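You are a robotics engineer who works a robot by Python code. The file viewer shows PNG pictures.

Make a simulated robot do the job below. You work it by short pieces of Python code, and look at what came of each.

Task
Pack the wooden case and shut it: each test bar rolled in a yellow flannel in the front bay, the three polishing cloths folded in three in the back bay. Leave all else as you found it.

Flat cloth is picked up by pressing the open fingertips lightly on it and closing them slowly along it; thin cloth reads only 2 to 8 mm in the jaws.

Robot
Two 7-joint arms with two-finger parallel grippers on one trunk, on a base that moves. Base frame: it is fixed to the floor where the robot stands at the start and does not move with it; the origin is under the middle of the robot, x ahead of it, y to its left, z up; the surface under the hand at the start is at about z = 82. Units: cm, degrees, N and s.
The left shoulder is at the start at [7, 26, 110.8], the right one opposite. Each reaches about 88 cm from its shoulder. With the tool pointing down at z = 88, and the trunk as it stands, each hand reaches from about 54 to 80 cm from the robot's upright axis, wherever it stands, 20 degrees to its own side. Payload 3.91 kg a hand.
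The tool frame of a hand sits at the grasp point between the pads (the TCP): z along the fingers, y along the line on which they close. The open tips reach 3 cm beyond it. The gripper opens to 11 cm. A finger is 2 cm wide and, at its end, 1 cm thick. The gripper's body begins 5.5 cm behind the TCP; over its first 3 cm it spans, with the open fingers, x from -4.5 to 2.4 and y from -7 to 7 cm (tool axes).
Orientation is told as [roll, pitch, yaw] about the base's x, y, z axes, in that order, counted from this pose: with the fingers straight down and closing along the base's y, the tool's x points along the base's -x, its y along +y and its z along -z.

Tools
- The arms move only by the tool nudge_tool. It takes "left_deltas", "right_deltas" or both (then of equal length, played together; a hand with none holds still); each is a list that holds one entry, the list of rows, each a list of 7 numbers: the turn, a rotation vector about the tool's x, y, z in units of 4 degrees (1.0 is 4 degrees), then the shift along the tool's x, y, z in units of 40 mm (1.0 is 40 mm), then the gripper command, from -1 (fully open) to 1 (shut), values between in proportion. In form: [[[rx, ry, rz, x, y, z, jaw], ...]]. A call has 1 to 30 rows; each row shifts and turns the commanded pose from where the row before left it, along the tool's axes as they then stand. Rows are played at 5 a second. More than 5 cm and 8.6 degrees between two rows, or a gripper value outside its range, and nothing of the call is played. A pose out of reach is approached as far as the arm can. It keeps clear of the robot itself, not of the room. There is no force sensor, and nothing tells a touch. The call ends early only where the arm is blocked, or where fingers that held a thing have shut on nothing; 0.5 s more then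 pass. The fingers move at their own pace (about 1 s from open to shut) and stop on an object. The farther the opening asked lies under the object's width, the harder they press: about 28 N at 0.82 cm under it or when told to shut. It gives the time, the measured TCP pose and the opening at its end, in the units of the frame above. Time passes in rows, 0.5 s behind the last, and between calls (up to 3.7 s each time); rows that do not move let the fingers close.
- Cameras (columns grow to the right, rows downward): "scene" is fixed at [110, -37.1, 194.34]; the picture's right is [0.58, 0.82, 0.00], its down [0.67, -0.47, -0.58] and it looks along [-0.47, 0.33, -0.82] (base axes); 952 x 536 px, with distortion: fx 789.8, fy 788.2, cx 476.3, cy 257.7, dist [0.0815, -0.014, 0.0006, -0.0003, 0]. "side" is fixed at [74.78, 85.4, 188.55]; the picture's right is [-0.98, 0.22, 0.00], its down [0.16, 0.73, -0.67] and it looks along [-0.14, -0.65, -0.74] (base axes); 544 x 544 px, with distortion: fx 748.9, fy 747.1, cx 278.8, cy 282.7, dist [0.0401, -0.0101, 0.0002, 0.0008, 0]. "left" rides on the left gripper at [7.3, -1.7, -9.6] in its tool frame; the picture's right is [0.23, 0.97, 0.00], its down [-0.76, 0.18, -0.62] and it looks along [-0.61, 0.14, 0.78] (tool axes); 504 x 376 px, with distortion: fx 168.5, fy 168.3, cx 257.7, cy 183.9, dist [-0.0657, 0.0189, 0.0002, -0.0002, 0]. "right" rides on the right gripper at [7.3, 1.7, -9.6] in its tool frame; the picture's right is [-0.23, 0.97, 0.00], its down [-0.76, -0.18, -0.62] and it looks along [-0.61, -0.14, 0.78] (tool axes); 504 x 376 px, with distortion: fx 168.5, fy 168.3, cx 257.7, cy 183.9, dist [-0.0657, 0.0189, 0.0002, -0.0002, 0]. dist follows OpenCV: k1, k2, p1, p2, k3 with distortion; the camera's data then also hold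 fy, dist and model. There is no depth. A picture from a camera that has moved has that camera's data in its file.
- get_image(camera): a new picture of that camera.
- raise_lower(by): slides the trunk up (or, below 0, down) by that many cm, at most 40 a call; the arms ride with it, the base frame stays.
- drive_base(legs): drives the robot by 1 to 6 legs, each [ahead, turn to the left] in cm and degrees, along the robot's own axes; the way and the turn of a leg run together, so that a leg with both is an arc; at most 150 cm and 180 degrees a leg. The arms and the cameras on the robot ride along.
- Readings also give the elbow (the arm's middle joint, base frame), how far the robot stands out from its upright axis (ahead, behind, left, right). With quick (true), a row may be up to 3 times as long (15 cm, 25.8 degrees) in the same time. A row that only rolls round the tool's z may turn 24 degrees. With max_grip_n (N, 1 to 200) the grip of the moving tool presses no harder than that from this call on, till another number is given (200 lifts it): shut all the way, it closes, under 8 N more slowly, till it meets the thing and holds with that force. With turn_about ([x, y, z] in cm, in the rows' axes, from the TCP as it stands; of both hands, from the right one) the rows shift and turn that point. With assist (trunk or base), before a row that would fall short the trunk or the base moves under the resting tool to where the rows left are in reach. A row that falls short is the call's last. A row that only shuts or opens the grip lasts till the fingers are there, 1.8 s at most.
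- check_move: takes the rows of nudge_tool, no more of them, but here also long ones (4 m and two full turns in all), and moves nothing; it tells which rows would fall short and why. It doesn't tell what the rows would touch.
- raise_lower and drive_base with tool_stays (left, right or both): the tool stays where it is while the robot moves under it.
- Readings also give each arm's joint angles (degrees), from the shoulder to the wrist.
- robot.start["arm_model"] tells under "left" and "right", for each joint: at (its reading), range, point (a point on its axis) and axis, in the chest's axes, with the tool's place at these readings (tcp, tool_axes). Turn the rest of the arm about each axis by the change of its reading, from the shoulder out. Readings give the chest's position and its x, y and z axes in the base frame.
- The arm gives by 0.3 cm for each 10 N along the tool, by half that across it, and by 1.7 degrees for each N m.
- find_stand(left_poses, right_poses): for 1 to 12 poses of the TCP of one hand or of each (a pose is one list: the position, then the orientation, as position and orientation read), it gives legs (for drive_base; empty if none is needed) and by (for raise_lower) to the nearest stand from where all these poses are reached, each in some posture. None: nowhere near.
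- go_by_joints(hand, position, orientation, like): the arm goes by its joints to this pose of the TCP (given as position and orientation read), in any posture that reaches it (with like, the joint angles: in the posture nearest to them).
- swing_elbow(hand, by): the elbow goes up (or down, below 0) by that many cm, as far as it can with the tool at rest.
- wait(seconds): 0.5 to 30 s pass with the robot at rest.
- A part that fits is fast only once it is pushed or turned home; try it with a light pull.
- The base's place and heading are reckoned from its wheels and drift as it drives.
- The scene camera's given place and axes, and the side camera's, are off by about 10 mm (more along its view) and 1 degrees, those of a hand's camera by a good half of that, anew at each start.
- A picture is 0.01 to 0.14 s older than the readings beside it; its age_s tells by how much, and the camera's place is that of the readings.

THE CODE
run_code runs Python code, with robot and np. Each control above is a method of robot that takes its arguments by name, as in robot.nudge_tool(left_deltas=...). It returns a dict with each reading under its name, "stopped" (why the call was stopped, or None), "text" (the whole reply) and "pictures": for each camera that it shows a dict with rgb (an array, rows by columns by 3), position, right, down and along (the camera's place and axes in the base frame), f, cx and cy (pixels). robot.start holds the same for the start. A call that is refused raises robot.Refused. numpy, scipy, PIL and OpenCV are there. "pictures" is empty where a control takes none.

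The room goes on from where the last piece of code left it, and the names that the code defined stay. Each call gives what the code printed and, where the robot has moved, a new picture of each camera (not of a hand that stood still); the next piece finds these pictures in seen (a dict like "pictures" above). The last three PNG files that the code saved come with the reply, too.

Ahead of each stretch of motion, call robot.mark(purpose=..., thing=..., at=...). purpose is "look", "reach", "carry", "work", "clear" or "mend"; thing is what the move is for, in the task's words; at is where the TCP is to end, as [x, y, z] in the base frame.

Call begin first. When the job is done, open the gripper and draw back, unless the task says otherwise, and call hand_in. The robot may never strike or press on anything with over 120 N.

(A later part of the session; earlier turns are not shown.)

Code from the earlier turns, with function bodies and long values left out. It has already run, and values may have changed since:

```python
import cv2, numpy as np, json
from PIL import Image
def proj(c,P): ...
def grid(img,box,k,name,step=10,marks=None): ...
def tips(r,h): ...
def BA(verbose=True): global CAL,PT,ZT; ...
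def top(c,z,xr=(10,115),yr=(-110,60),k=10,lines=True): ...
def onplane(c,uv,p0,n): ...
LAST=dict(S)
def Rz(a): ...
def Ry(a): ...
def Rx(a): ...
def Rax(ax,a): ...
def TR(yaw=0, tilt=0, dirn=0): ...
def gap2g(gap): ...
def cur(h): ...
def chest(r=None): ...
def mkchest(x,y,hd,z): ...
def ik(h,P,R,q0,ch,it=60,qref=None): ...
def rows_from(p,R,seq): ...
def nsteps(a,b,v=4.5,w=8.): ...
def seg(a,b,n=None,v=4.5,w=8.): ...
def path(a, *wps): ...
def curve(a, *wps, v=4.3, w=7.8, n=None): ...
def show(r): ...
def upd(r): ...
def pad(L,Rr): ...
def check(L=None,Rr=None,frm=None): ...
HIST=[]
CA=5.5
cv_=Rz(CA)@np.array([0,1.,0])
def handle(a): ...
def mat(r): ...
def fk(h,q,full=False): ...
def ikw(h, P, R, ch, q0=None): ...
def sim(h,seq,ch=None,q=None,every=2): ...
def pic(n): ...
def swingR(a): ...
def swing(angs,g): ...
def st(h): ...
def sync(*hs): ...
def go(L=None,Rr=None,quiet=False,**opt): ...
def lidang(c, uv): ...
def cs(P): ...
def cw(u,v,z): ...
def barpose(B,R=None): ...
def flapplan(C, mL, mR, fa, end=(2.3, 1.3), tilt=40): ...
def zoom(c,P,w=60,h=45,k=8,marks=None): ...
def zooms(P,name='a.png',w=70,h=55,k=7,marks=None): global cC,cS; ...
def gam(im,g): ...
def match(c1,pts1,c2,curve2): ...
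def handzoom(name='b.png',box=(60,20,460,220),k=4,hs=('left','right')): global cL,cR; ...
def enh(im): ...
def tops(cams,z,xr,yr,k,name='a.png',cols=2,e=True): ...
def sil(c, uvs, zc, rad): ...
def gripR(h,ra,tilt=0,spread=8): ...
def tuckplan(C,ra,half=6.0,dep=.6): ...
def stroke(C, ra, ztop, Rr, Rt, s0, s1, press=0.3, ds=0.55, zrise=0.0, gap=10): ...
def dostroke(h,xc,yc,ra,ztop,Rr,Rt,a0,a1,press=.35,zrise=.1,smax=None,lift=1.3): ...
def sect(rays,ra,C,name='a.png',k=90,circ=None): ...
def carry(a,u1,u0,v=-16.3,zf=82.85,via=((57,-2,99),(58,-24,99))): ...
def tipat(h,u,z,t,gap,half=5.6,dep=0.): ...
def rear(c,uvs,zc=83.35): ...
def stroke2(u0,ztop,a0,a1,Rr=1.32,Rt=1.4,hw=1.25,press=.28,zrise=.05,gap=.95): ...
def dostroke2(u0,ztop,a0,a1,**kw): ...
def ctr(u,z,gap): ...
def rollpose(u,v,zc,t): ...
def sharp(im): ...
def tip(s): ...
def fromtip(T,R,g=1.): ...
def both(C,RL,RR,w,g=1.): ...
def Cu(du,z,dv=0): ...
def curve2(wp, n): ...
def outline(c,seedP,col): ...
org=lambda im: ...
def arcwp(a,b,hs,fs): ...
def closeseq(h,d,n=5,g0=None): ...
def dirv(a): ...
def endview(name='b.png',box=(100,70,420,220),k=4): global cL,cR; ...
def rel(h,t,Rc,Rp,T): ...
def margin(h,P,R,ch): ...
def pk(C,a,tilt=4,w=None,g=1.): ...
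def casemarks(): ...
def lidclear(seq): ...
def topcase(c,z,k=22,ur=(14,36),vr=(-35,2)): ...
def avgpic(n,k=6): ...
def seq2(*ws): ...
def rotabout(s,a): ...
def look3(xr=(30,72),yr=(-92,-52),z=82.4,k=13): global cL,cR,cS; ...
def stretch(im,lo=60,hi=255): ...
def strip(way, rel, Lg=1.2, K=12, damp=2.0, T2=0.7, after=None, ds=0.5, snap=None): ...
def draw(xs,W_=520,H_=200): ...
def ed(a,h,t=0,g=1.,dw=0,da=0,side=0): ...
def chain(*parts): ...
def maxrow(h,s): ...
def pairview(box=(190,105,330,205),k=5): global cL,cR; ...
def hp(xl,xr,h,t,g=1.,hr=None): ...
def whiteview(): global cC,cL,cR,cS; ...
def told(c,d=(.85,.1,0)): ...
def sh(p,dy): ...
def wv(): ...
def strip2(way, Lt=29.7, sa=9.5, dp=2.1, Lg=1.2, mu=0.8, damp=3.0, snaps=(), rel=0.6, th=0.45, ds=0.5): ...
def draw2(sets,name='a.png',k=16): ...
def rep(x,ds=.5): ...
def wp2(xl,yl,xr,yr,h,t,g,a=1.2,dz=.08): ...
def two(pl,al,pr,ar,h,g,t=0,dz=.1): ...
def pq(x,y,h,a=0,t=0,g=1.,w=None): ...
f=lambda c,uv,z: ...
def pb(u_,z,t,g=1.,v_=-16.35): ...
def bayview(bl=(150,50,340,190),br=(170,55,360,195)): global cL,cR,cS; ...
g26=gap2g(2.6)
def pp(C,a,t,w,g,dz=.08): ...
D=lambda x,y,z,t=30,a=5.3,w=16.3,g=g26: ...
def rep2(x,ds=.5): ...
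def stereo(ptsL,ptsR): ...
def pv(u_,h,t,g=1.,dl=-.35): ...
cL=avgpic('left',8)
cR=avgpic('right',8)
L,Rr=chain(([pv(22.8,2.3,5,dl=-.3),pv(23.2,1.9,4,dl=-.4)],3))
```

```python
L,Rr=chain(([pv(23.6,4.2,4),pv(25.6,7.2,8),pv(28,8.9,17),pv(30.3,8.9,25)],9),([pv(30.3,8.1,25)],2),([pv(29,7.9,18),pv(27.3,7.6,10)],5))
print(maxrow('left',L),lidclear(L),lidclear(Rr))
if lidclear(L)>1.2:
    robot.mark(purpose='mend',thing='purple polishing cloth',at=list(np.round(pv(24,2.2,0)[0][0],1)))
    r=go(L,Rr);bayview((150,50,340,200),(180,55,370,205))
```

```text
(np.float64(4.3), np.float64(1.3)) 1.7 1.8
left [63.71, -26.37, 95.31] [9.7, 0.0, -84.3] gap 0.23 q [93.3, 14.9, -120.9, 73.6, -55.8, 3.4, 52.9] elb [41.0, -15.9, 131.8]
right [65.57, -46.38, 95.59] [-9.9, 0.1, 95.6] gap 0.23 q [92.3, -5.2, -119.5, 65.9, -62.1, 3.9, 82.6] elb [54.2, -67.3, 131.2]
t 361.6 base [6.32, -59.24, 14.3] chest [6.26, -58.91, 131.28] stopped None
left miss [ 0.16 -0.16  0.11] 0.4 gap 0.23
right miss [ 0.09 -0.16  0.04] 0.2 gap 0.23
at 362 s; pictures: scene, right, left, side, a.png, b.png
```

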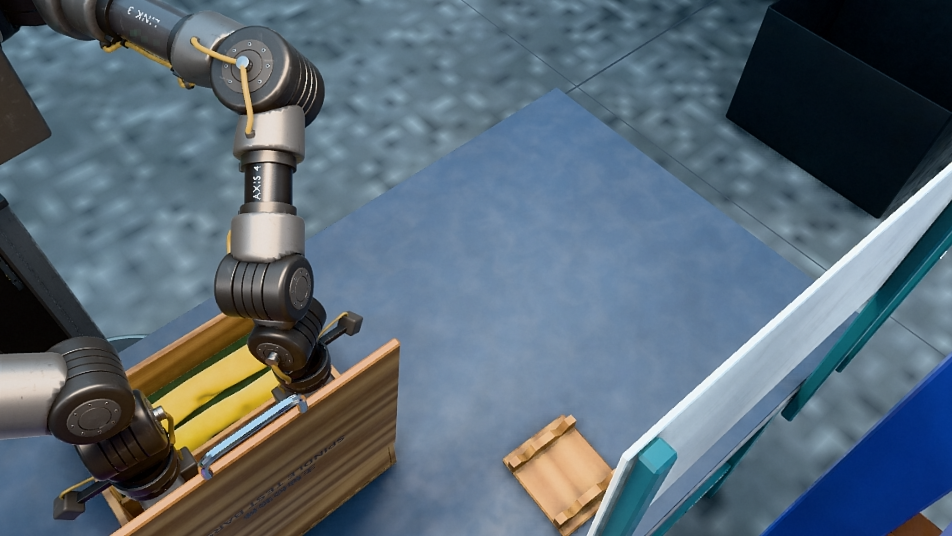

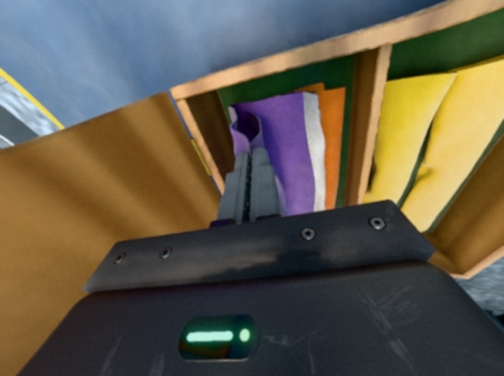

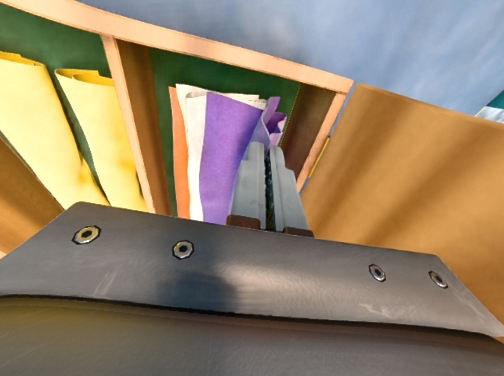

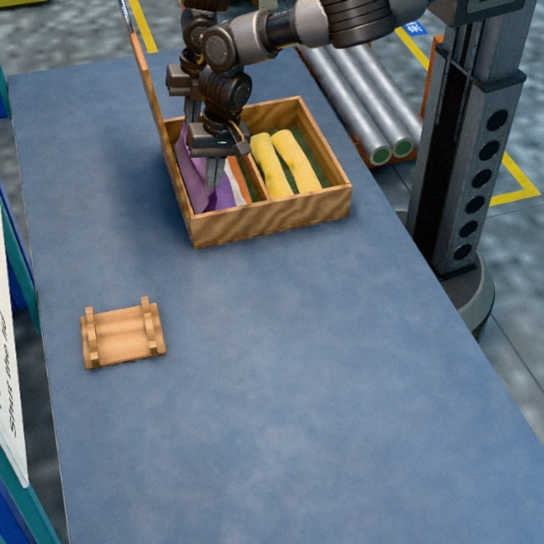

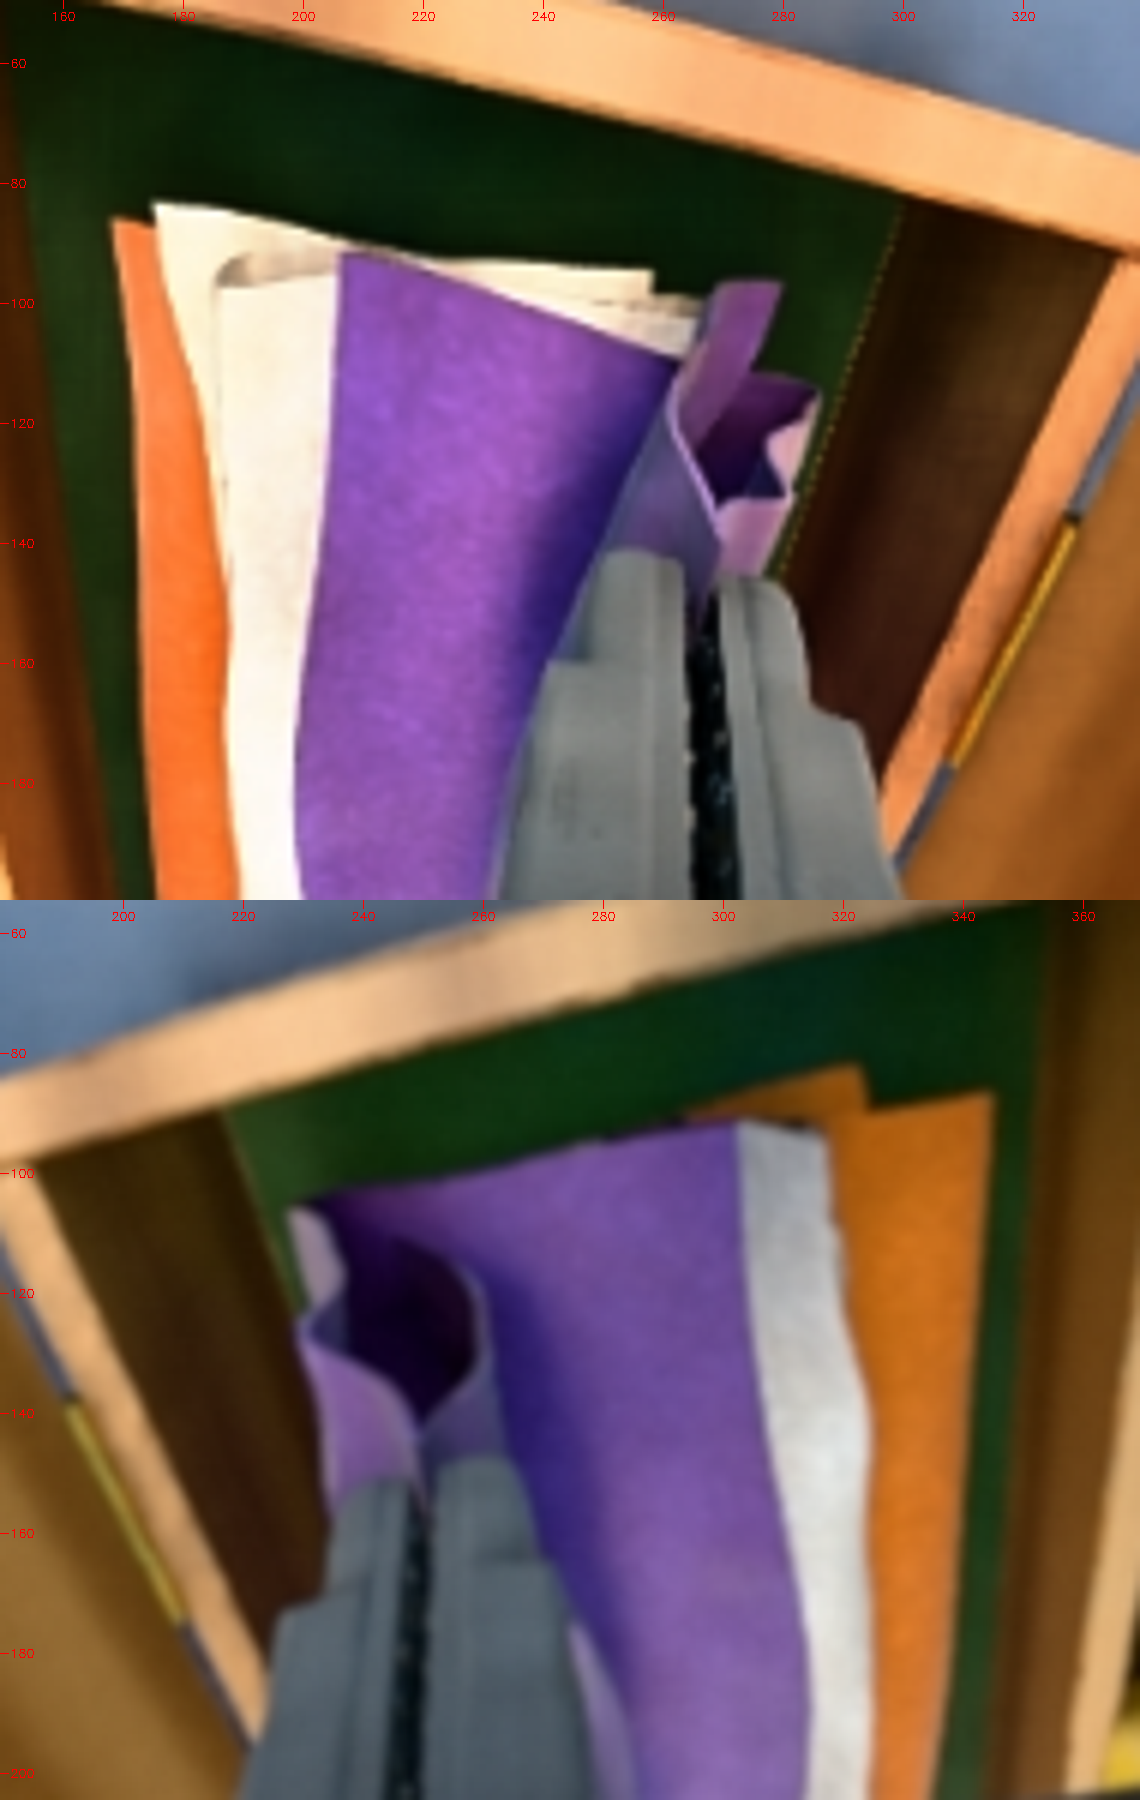

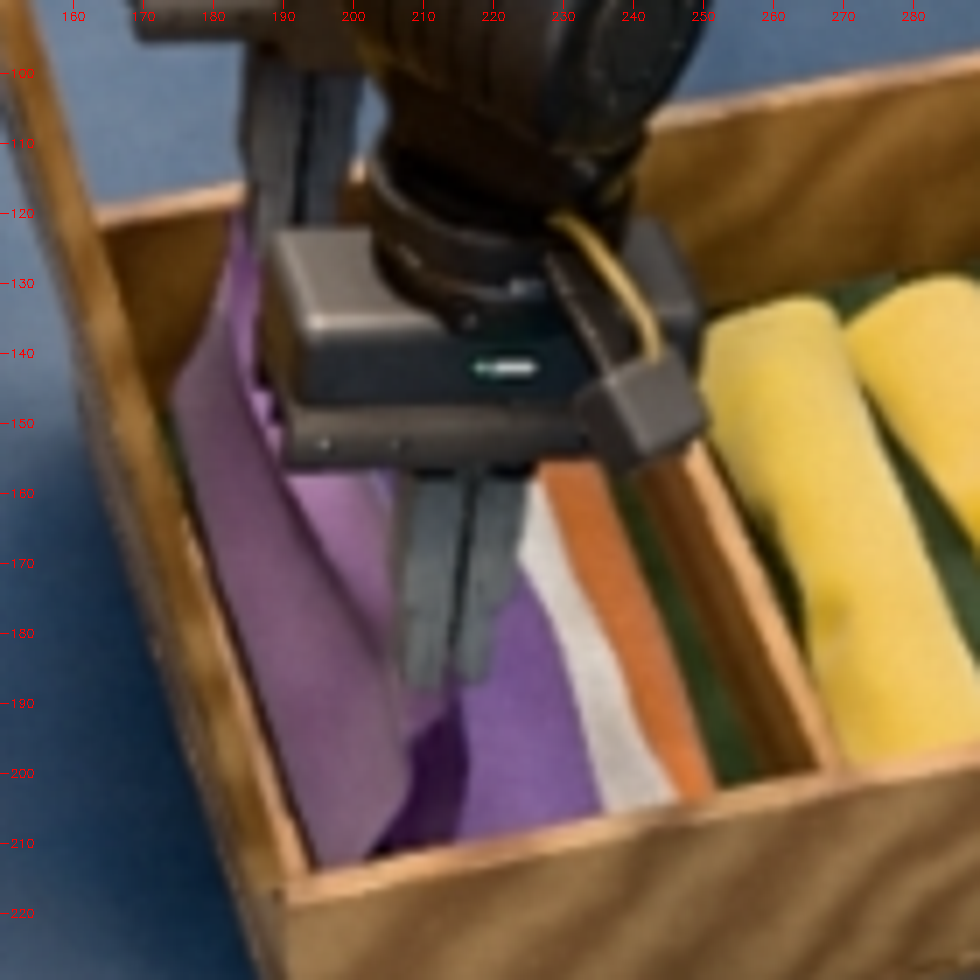

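```python
print('flap corner',f(cL,[(279.5,96.5)],84.9),f(cR,[(241,110)],85.7),'nose',f(cL,[(286,114)],85.8),f(cR,[(227.5,106)],86.3),'bottom',f(cL,[(206,91.5),(198.5,175)],85.2),f(cR,[(302,91)],85.5))
L,Rr=chain(([pv(26.2,6.3,6),pv(25.2,4.6,5),pv(24.5,3.0,5),pv(24.1,2.0,6,dl=-.4)],7))
robot.mark(purpose='work',thing='purple polishing cloth',at=list(np.round(L[-1][0],1)))
r=go(L,Rr);bayview((180,65,370,215),(150,70,340,220))
```

```text
flap corner [[29.81, -2.62, 84.9]] [[29.5, -28.43, 85.7]] nose [[30.75, -3.97, 85.8]] [[30.64, -29.26, 86.3]] bottom [[22.56, -3.53, 85.2], [22.11, -13.57, 85.2]] [[22.87, -29.01, 85.5]]
left [60.63, -26.67, 89.66] [5.8, 0.1, -84.4] gap 0.23 q [88.1, 14.4, -123.5, 73.1, -53.3, 2.8, 53.3] elb [41.0, -16.2, 128.5]
right [62.58, -46.65, 89.99] [-6.0, -0.1, 95.6] gap 0.23 q [85.8, -5.8, -120.2, 64.3, -60.2, 2.7, 82.1] elb [53.8, -67.0, 127.2]
t 363.8 base [6.32, -59.24, 14.3] chest [6.23, -58.92, 131.44] stopped None
left miss [ 0.06 -0.17  0.08] 0.2 gap 0.23
right miss [ 0.08 -0.14  0.01] 0.1 gap 0.23
at 364 s; pictures: scene, right, left, side, a.png, b.png
```

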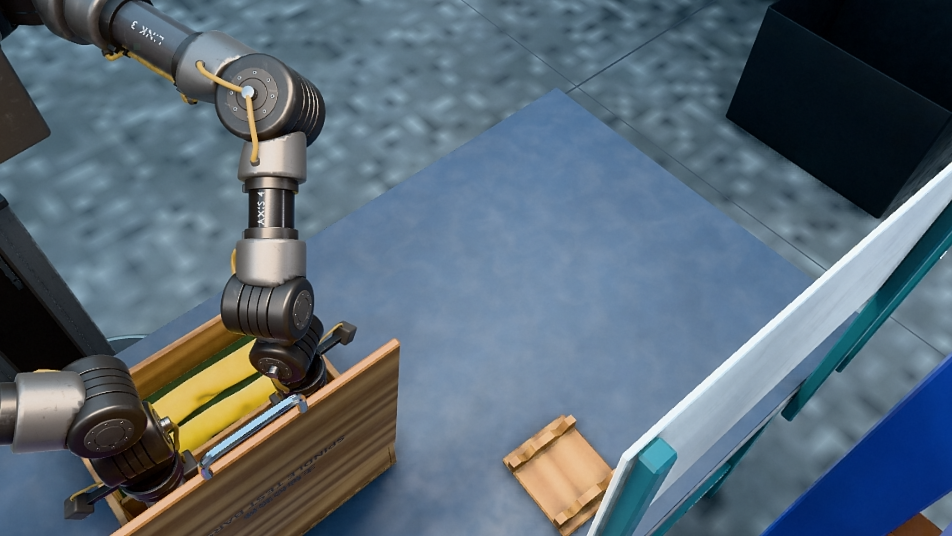

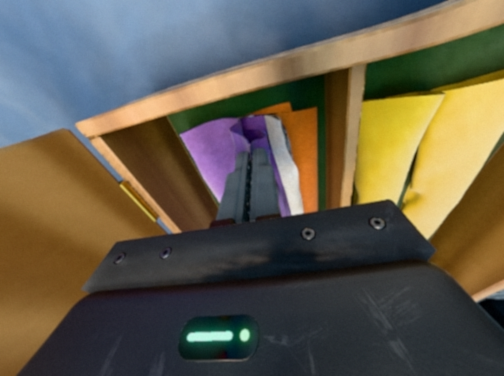

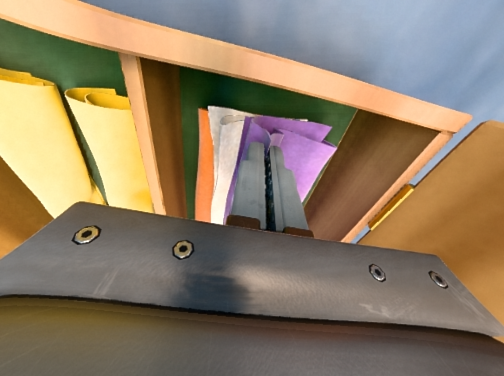

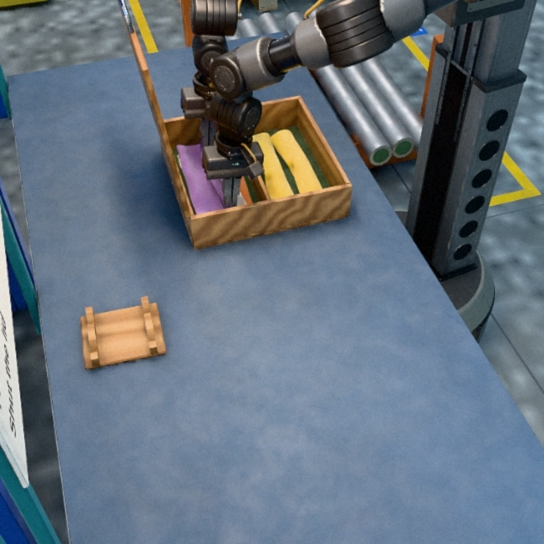

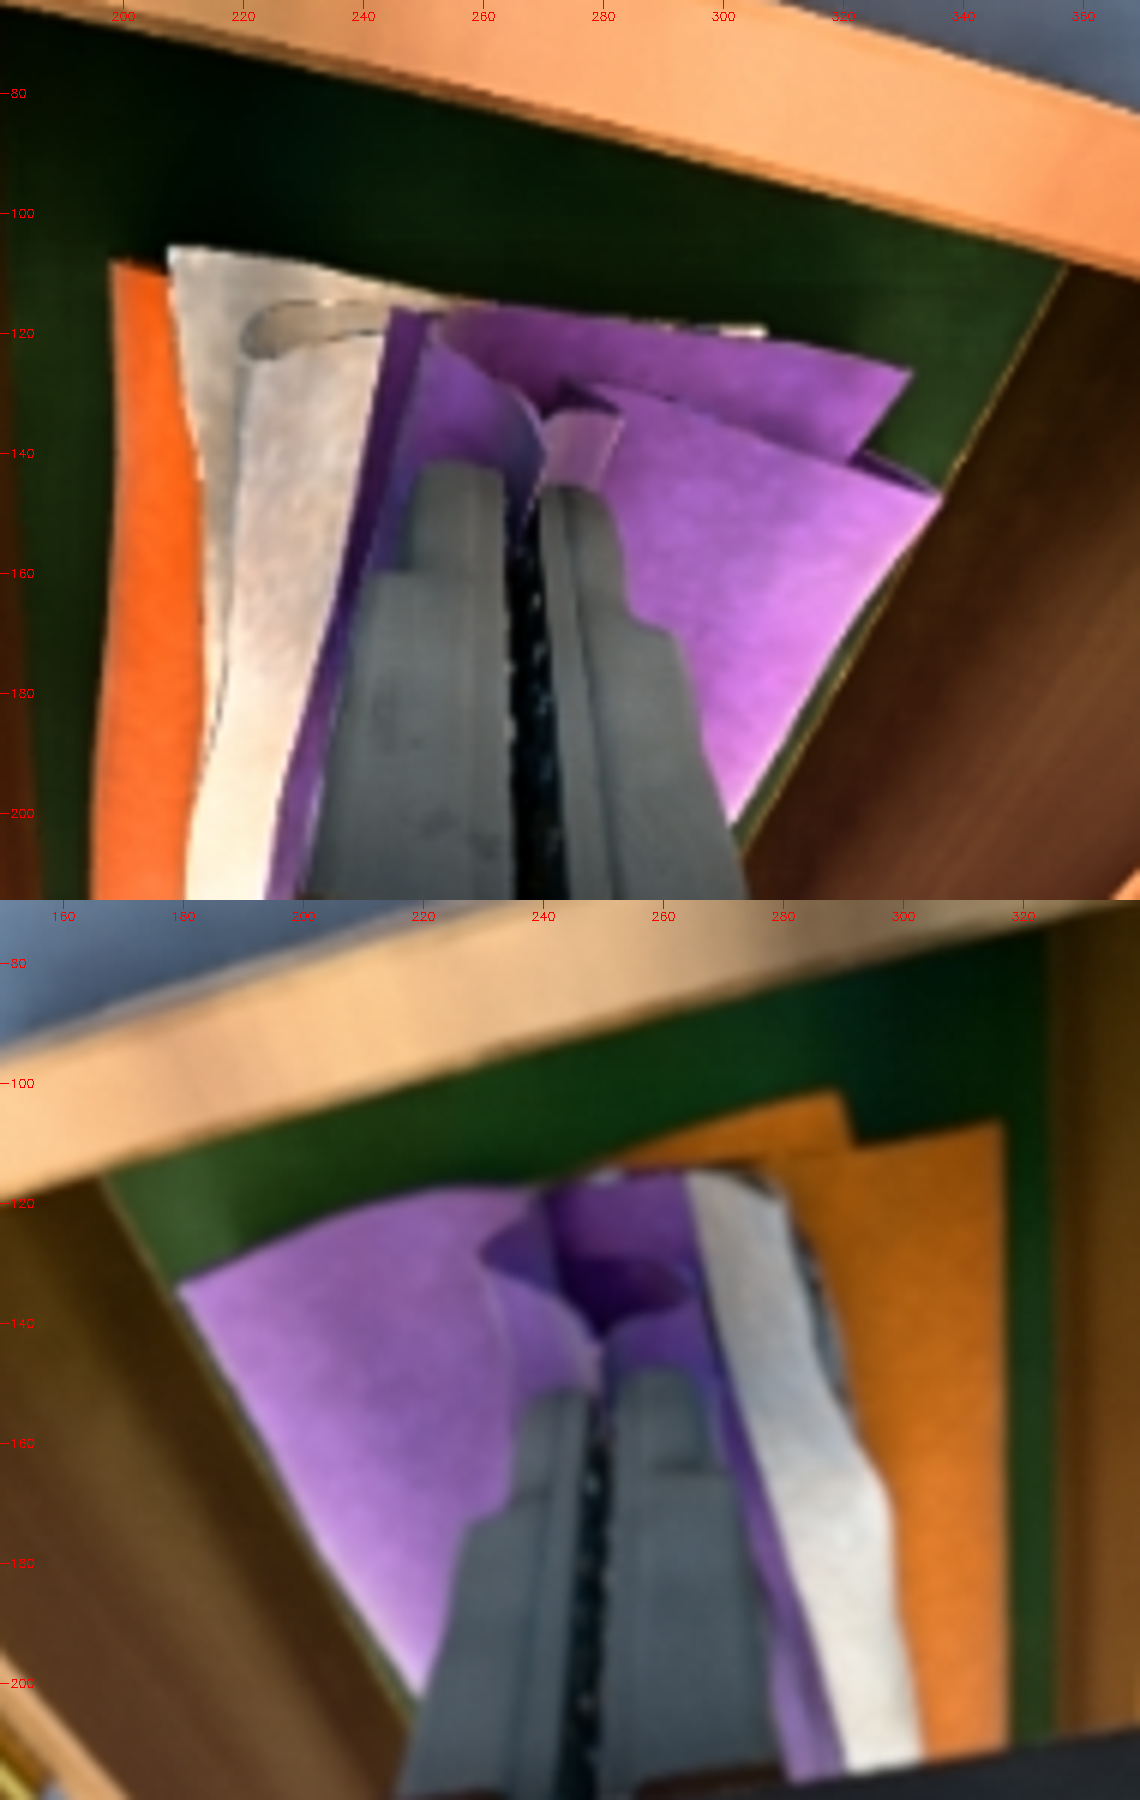

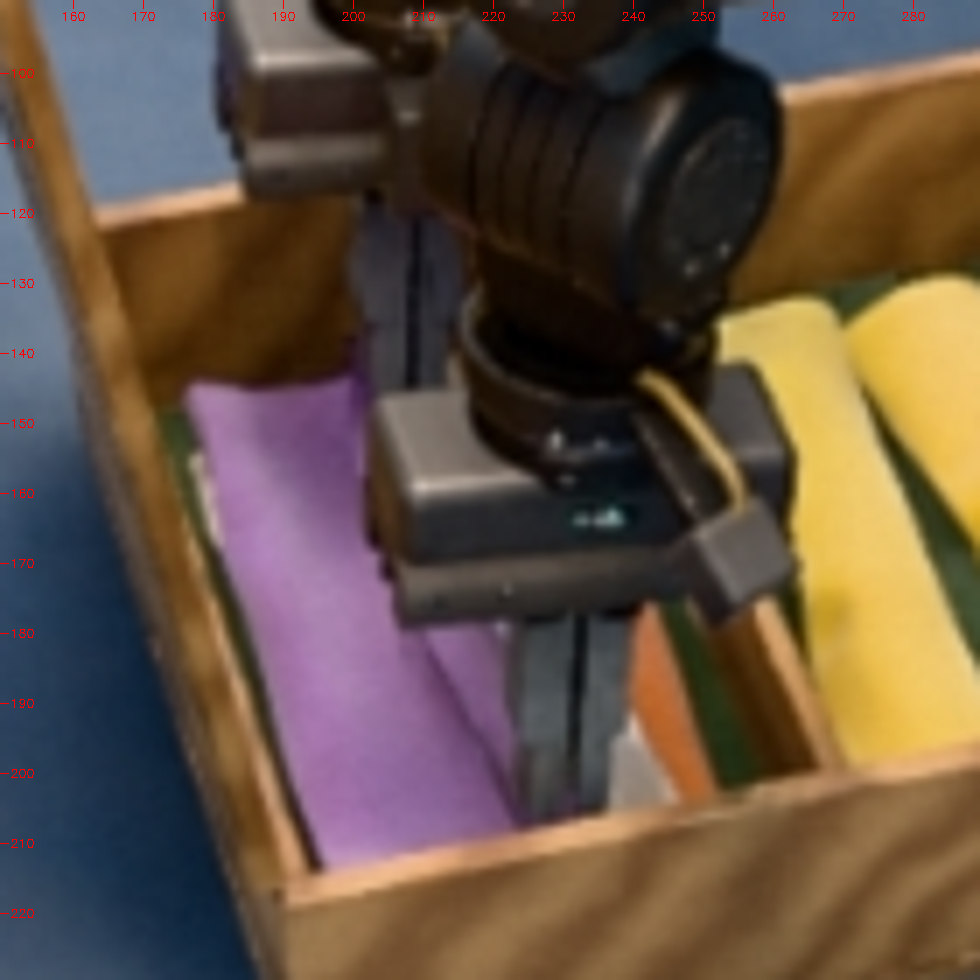

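```python
print('flap corner',f(cL,[(331.5,126)],85.0),'nose',f(cL,[(336.5,147),(315,177)],85.8),f(cR,[(179,134),(200,170)],86.3))
L,Rr=chain(([pv(23.0,2.0,6,dl=-.4)],2),([pv(22.0,2.0,4,g26,dl=-.4)],3),([pv(21.6,4.5,3,g26),pv(21.3,8,3,g26),pv(20.3,12.5,4,g26,dl=0)],5))
robot.mark(purpose='clear',thing='purple polishing cloth',at=list(np.round(L[-1][0],1)))
r=go(L,Rr)
cL=avgpic('left',4);cR=avgpic('right',4);cS=avgpic('side',4)
Image.fromarray(np.vstack([grid(gam(cL['rgb'],1.0),(200,55,400,235),5,None,step=20),grid(cR['rgb'],(120,60,320,240),5,None,step=20)])).save('a.png')
Image.fromarray(np.hstack([topcase(cL,86,k=16),topcase(cR,86,k=16),topcase(told(cS,(.4,0,.4)),86,k=16)])).save('b.png')
grid(cS['rgb'],(150,90,290,230),7,'c.png')
```

```text
flap corner [[29.44, -2.83, 85.0]] nose [[30.27, -4.17, 85.8], [29.82, -7.43, 85.8]] [[29.93, -29.18, 86.3], [29.77, -25.37, 86.3]]
left [56.92, -27.13, 100.59] [3.7, 0.1, -84.3] gap 2.65 q [99.3, 20.8, -116.8, 90.9, -64.7, 5.0, 61.6] elb [39.0, -12.6, 136.0]
right [58.87, -47.05, 100.47] [-4.1, -0.1, 95.5] gap 2.55 q [95.8, -1.2, -110.1, 81.6, -70.8, 4.5, 91.9] elb [55.0, -69.6, 134.2]
t 367.0 base [6.32, -59.24, 14.3] chest [6.21, -58.91, 131.44] stopped None
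left miss [ 0.03 -0.28  0.1 ] 0.4 gap 2.65
right miss [ 0.05 -0.19 -0.02] 0.1 gap 2.55
at 367 s; pictures: scene, right, left, side, a.png, b.png, c.png
```

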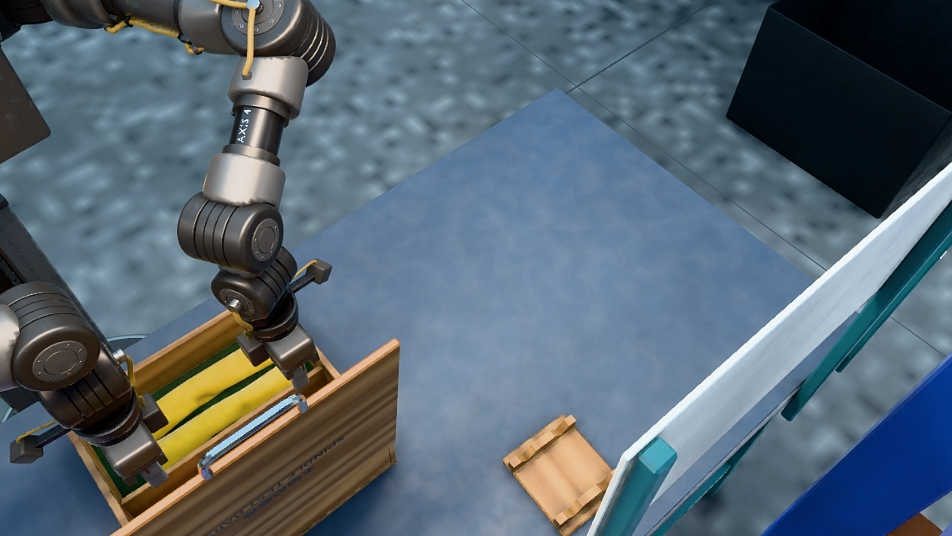

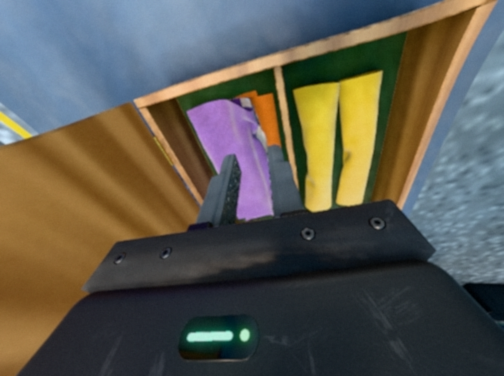

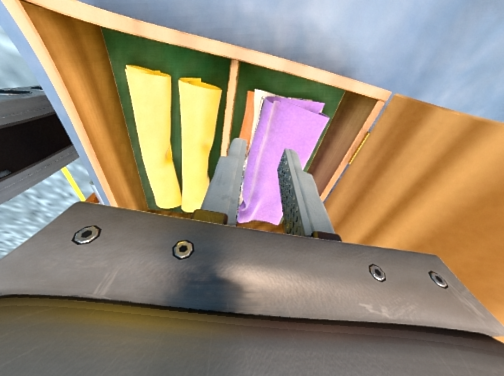

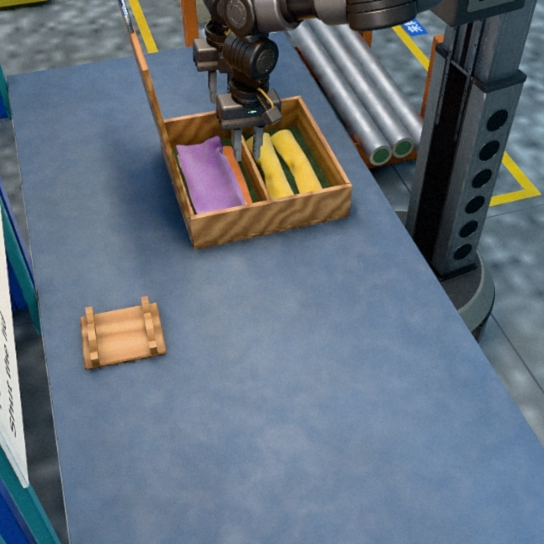

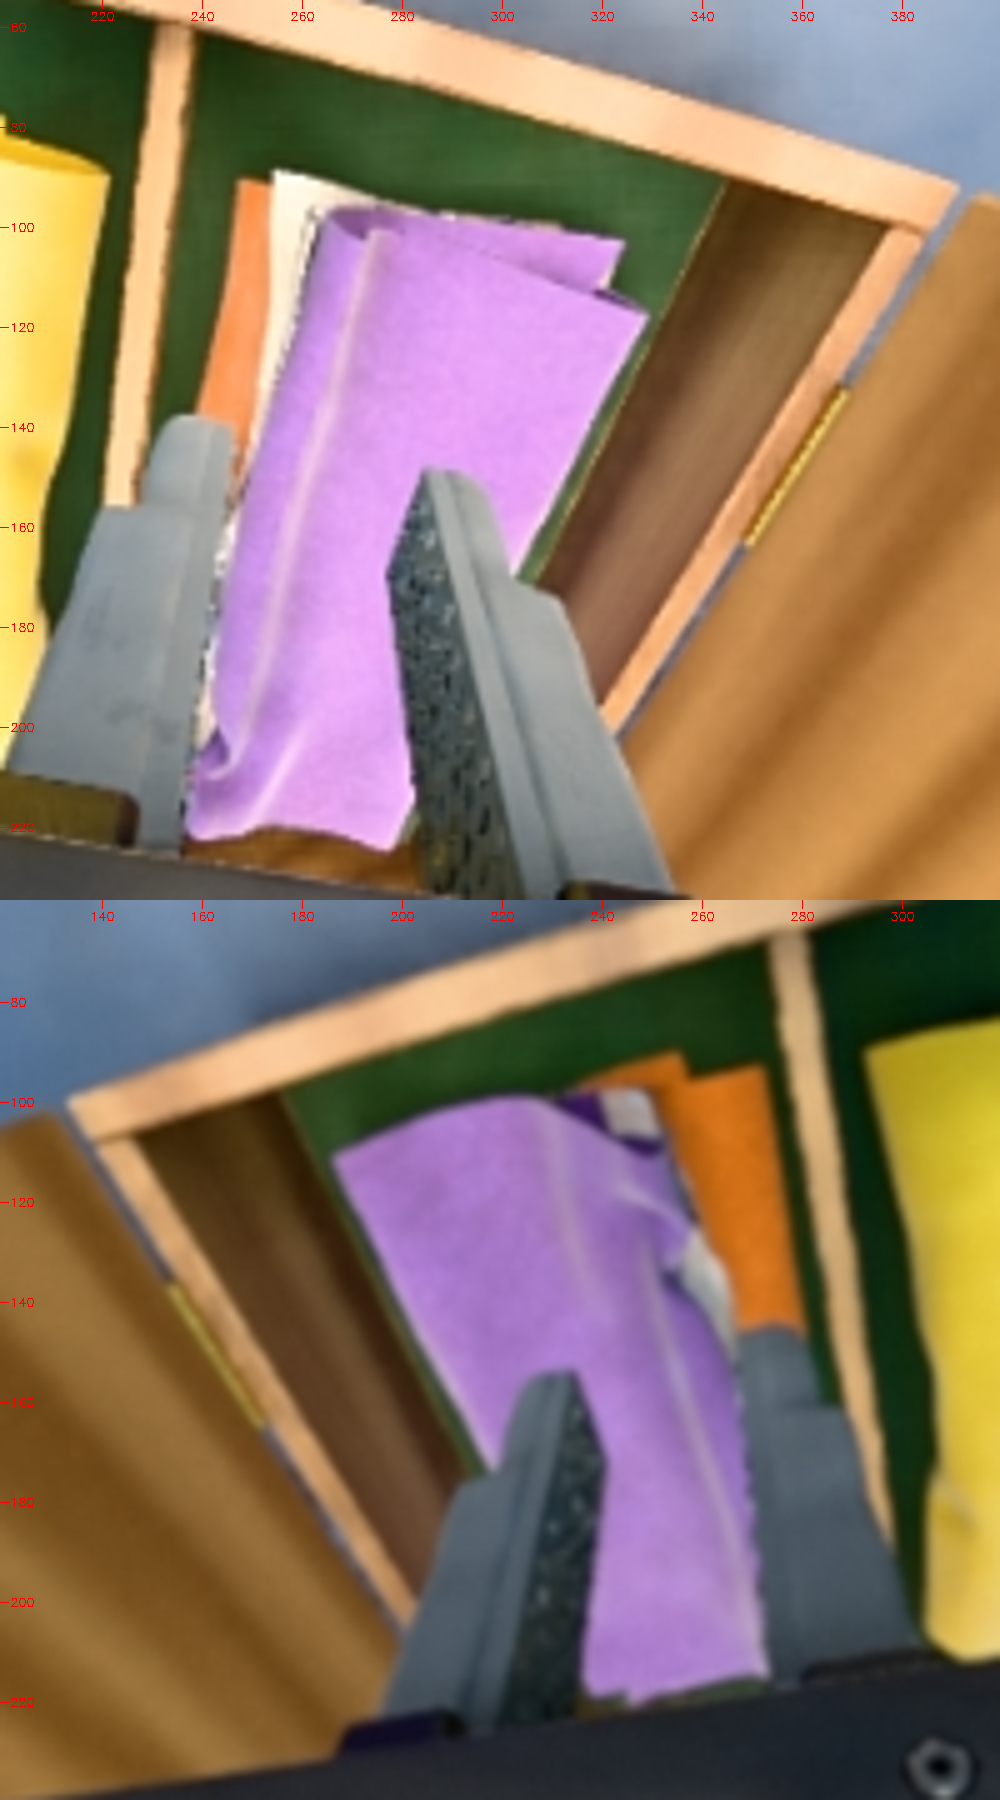

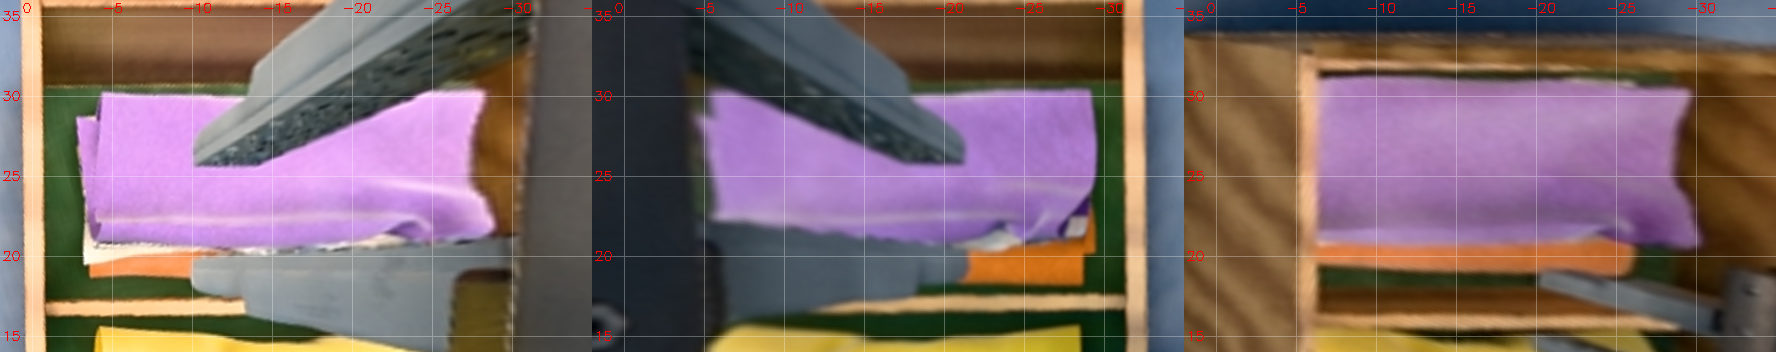

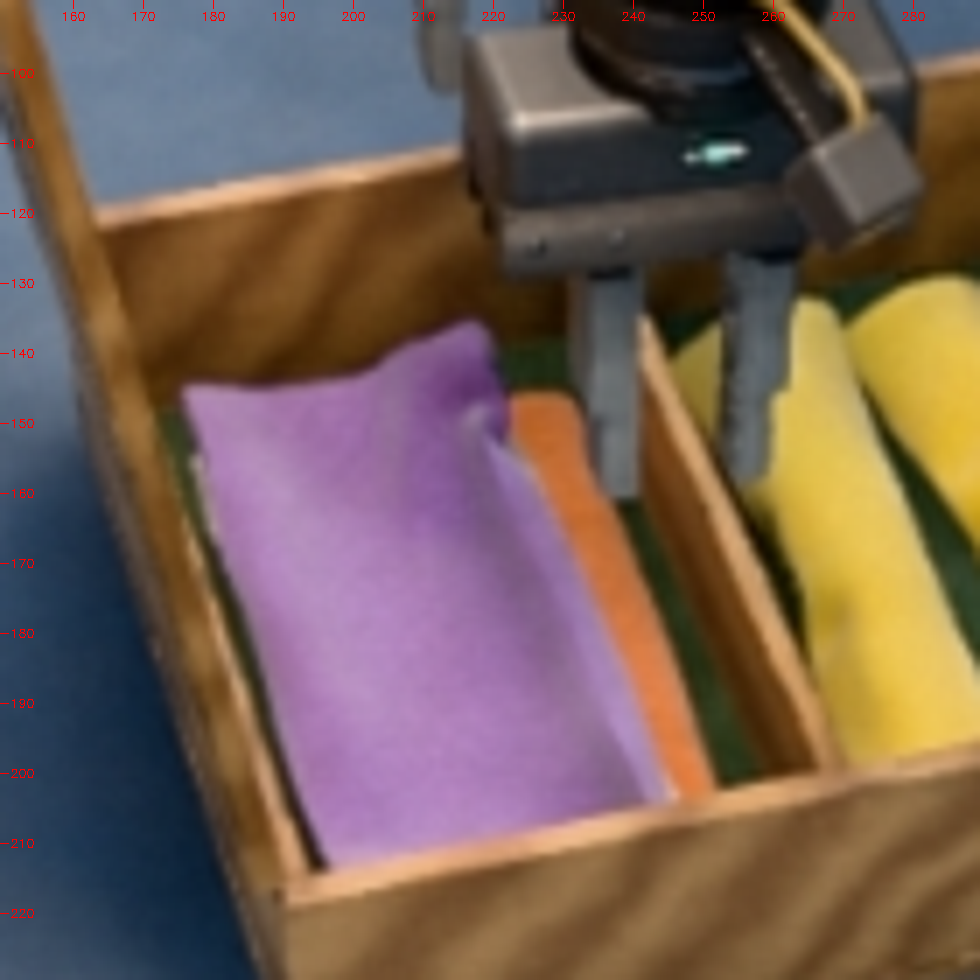

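```python
cC=avgpic('scene',4);cS=avgpic('side',4)
print([ (a,handle(a).round(2)) for a in(0,96,97,98)],cv_)
mk=lambda c:proj(c,np.array([handle(97)+cv_*d for d in(-5,0,5)]))
Image.fromarray(np.hstack([grid(cC['rgb'],(185,380,325,490),6,None,marks=mk(cC)),grid(cS['rgb'],(90,0,200,110),6,None,marks=mk(cS))])).save('a.png')
print(lidang(cC,np.array([399,341.])))
for h in HIST[:12]: print(h['t'],h['right_position'],h['right_orientation'],h['right_finger_gap'],h['robot x, y, heading'],h['chest position'][2])
ch=chest()
for a in(97,85,70,55,40,25,10,0):
    print(a,handle(a).round(1),[round(margin('left',handle(a)-TR(CA-90,t,CA)[:,2],TR(CA-90,t,CA),ch)) for t in(0,5,15,30,45,55)])
```

```text
[(0, array([ 34. , -39.9,  91.3])), (96, array([ 75.02, -35.95, 127.61])), (97, array([ 75.66, -35.89, 127.53])), (98, array([ 76.29, -35.83, 127.44]))] [-0.1  1.   0. ]
(np.float64(97.4), array([398.65, 341.14]))
6.2 [33.56, -39.92, 97.21] [5.0, 0.2, -84.7] 2.99 [-0.33, -0.11, -0.0] 130.78
7.9 [34.11, -39.92, 92.36] [4.9, -0.3, -84.3] 0.96 [-0.33, -0.11, -0.0] 130.64
9.7 [38.47, -39.52, 109.97] [11.9, -0.2, -84.5] 0.96 [-0.33, -0.11, -0.0] 130.76
12.5 [74.33, -36.17, 128.33] [44.5, 0.0, -84.5] 0.99 [-0.33, -0.11, -0.0] 130.7
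14.1 [75.11, -36.02, 128.57] [43.7, 0.1, -84.5] 2.39 [-0.33, -0.11, -0.0] 130.71
15.1 [68.16, -36.67, 135.89] [43.7, 0.2, -84.5] 4.58 [-0.33, -0.11, -0.0] 130.71
21.4 [81.58, 1.92, 92.77] [0.2, 21.9, -177.7] 4.58 [0.22, -0.07, 32.6] 130.66
23.4 [83.66, 1.86, 87.37] [-0.1, 22.1, -177.6] 2.52 [0.22, -0.07, 32.6] 130.66
27.4 [33.69, 21.26, 87.33] [0.0, 21.8, -85.7] 2.52 [0.22, -0.07, 32.6] 130.71
28.2 [33.74, 21.28, 85.44] [0.0, 21.9, -85.7] 2.52 [0.22, -0.07, 32.6] 130.72
29.0 [33.76, 21.31, 85.31] [0.0, 21.9, -85.7] 4.21 [0.22, -0.07, 32.6] 130.71
34.5 [27.29, 12.99, 87.79] [0.0, -0.2, -175.6] 4.21 [0.22, -0.07, 32.6] 130.56
97 [ 75.7 -35.9 127.5] [-19, -19, -7, 19, 23, 25]
85 [ 68.  -36.6 127.7] [-7, 5, 18, 21, 22, 22]
70 [ 58.6 -37.5 125.8] [19, 20, 21, 21, 21, 18]
55 [ 50.  -38.4 121.4] [22, 22, 22, 14, 4, -2]
40 [ 42.9 -39.  115. ] [18, 15, 7, -3, -11, -24]
25 [ 37.6 -39.6 106.9] [8, 4, -3, -10, -36, -29]
10 [ 34.6 -39.8  97.7] [8, 4, -2, -11, -34, -4]
0 [ 34.  -39.9  91.3] [14, 11, 6, -8, -33, -43]
at 367 s; pictures: a.png
```

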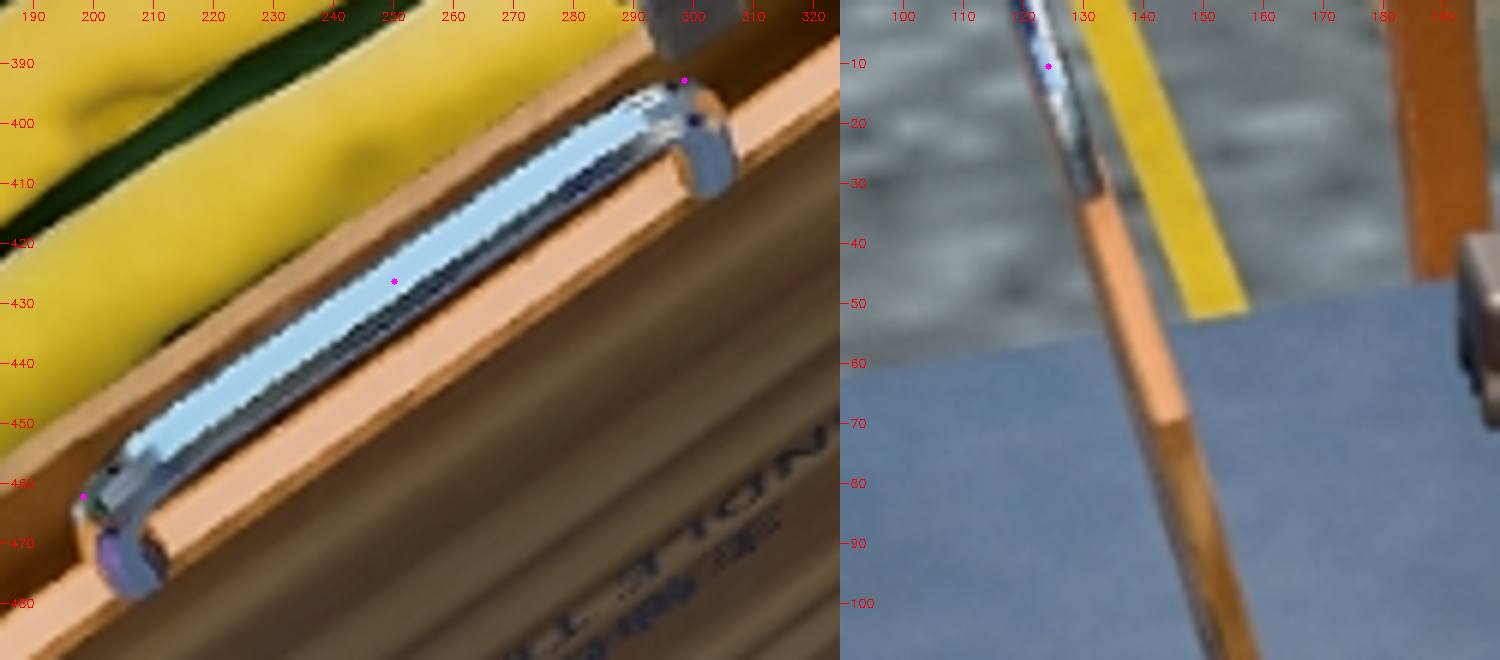

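```python
OFF=cw(.15,.25,0)-cw(0,0,0)
for h,yw in(('left',CA-90),('right',CA+90)):
  print(h)
  for a in(97,85,70,55,40,25,10,0):
    print(a,[round(margin(h,handle(a)+OFF-TR(yw,t,CA)[:,2],TR(yw,t,CA),ch)) for t in(-20,-12,-5,5,15,30,45,55)])
```

```text
left
97 [-17, -17, -17, -19, -7, 19, 23, 25]
85 [-13, -18, -14, 4, 18, 21, 22, 22]
70 [-8, 6, 17, 20, 21, 21, 21, 18]
55 [20, 21, 21, 22, 22, 14, 4, -2]
40 [23, 23, 22, 15, 8, -3, -10, -23]
25 [23, 17, 11, 4, -3, -10, -36, -30]
10 [22, 16, 11, 4, -2, -11, -33, -4]
0 [21, 21, 17, 11, 6, -7, -33, -43]
right
97 [-16, -15, -15, -14, -18, -6, -1, 5]
85 [-8, -8, -10, -10, -5, 0, 4, 4]
70 [-4, -2, -2, 0, 4, 5, 2, -2]
55 [4, 6, 7, 7, 6, 3, -3, -7]
40 [9, 9, 8, 6, 3, -4, -10, -15]
25 [9, 7, 5, 1, -4, -10, -18, -24]
10 [7, 5, 2, -3, -7, -15, -25, -34]
0 [6, 4, 2, -3, -7, -17, -31, -42]
at 367 s; pictures: none, as the robot has not moved
```

```python
tl_=lambda a:np.interp(a,[0,10,25,40,55,70,85,97.4],[-10,-12,-12,-4,8,22,35,45])
RL=lambda a:TR(CA-90,tl_(a),CA)
Hc=cs(handle(97.4)+OFF);print(Hc)
d45=RL(97.4)[:,2]
pre_=fromtip(handle(97.4)+OFF-2.6*d45,RL(97.4),g26)
L=curve(st('left'),fromtip(cw(23,-9,112),TR(CA-90,20,CA),g26),fromtip(cw(28.5,-14,126),TR(CA-90,38,CA),g26),fromtip(cw(33.5,-16,130.3),TR(CA-90,44,CA),g26),pre_,n=13)
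Rr=curve(st('right'),fromtip([56,-57,100],TR(CA+88,3,CA),g26),fromtip([52,-72,101],TR(CA+85,0,CA),g26),n=9)
print(maxrow('left',L),maxrow('right',Rr),[lidclear([p]) for p in L]);r=check(L,Rr)
q=sim('left',L,every=4)
arc=[(handle(a)+OFF-1.2*RL(a)[:,2],RL(a),1.) for a in np.linspace(97.4,0,18)]
q=sim('left',arc,q=q,every=2)
```

```text
[ 38.31 -16.14 127.49]
(np.float64(3.7), np.float64(3.1)) (np.float64(0.8), np.float64(2.9)) [np.float64(9.1), np.float64(9.6), np.float64(10.0), np.float64(10.3), np.float64(10.6), np.float64(10.9), np.float64(21.5), np.float64(22.0), np.float64(21.1), 99, 99, 99, 99]
every row is in reach
1 [ 57.13 -27.41 103.51] err 0.0 m 20 [ 103   22 -117   95  -64    4   64] [ 38. -12. 138.]
5 [ 59.21 -30.2  115.34] err 0.0 m 21 [ 117   21 -115  104  -63    1   74] [ 36. -13. 147.]
9 [ 63.05 -33.88 126.42] err 0.0 m 22 [ 128   16 -113  102  -62   -1   78] [ 34. -17. 153.]
13 [ 72.1  -35.98 131.45] err 0.0 m 24 [ 125    9 -111   82  -60   -5   67] [ 37. -21. 152.]
1 [ 75.19 -35.68 128.34] err 0.0 m 26 [ 119    7 -111   74  -58   -7   61] [ 39. -22. 149.]
3 [ 68.   -36.37 128.76] err 0.0 m 20 [ 125   10 -111   87  -64    2   70] [ 36. -21. 152.]
5 [ 60.93 -37.06 127.69] err 0.0 m 20 [ 131   11 -113   98  -64   12   79] [ 34. -20. 155.]
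7 [ 54.26 -37.7  125.17] err 0.0 m 21 [ 133   13 -114  107  -63   20   86] [ 33. -20. 156.]
9 [ 48.24 -38.28 121.29] err 0.0 m 22 [ 131   14 -113  116  -62   25   93] [ 33. -19. 155.]
11 [ 43.11 -38.77 116.21] err 0.0 m 22 [ 125   14 -113  122  -60   25   98] [ 35. -18. 152.]
13 [ 39.03 -39.16 110.15] err 0.0 m 17 [ 116   14 -114  127  -59   20  102] [ 38. -18. 147.]
15 [ 36.13 -39.44 103.38] err 0.0 m 15 [ 106   12 -116  129  -60   10  104] [ 41. -18. 140.]
17 [ 34.58 -39.59  96.16] err 0.0 m 17 [  95   11 -119  127  -62   -2  103] [ 42. -18. 133.]
18 [ 34.33 -39.62  92.48] err 0.0 m 20 [  89   11 -121  124  -62   -8  100] [ 42. -18. 129.]
at 367 s; pictures: scene, side
```

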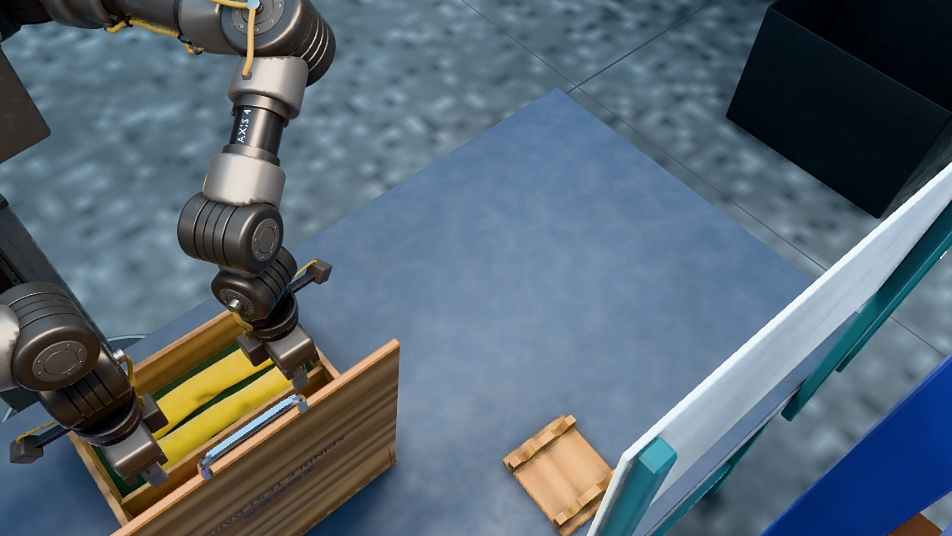

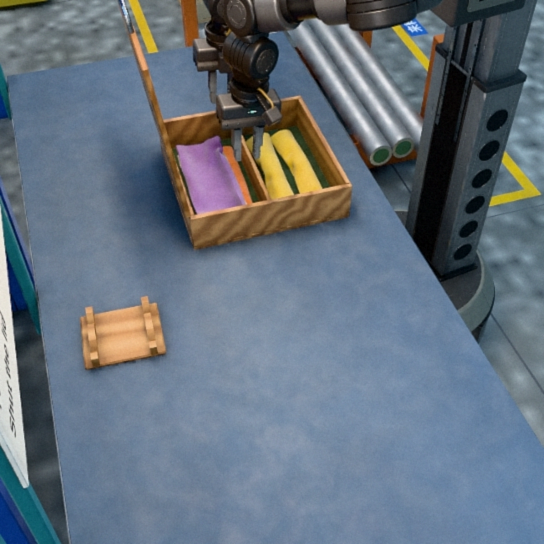

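```python
robot.mark(purpose='reach',thing='lid handle of the wooden case',at=list(np.round(arc[0][0],1)))
r=go(L,Rr)
cL=avgpic('left',4);cC=avgpic('scene',3)
Hp=handle(97.4)+OFF
Image.fromarray(np.hstack([grid(cL['rgb'],(170,20,370,230),4,None,step=20,marks=proj(cL,np.array([Hp+cv_*d for d in(-5,-2.5,0,2.5,4.5)]))),grid(cC['rgb'],(130,326,340,536),4,None,step=20,marks=proj(cC,tips(LAST,'left')-OFF))])).save('a.png')
```

```text
left [72.32, -36.26, 131.41] [45.1, 0.2, -84.4] gap 2.65 q [122.9, 8.7, -106.9, 79.7, -63.9, -6.4, 64.3] elb [37.2, -21.4, 150.7]
right [52.15, -72.19, 103.93] [-0.1, -0.2, 90.8] gap 2.55 q [105.2, 36.5, -113.4, 129.9, -71.3, 0.3, 104.4] elb [54.7, -94.3, 138.1]
t 370.6 base [6.32, -59.24, 14.3] chest [6.27, -58.91, 130.86] stopped None
left miss [ 0.22 -0.28 -0.04] 0.2 gap 2.65
right miss [ 0.15 -0.19 -0.07] 0.4 gap 2.55
at 371 s; pictures: scene, right, left, side, a.png
```

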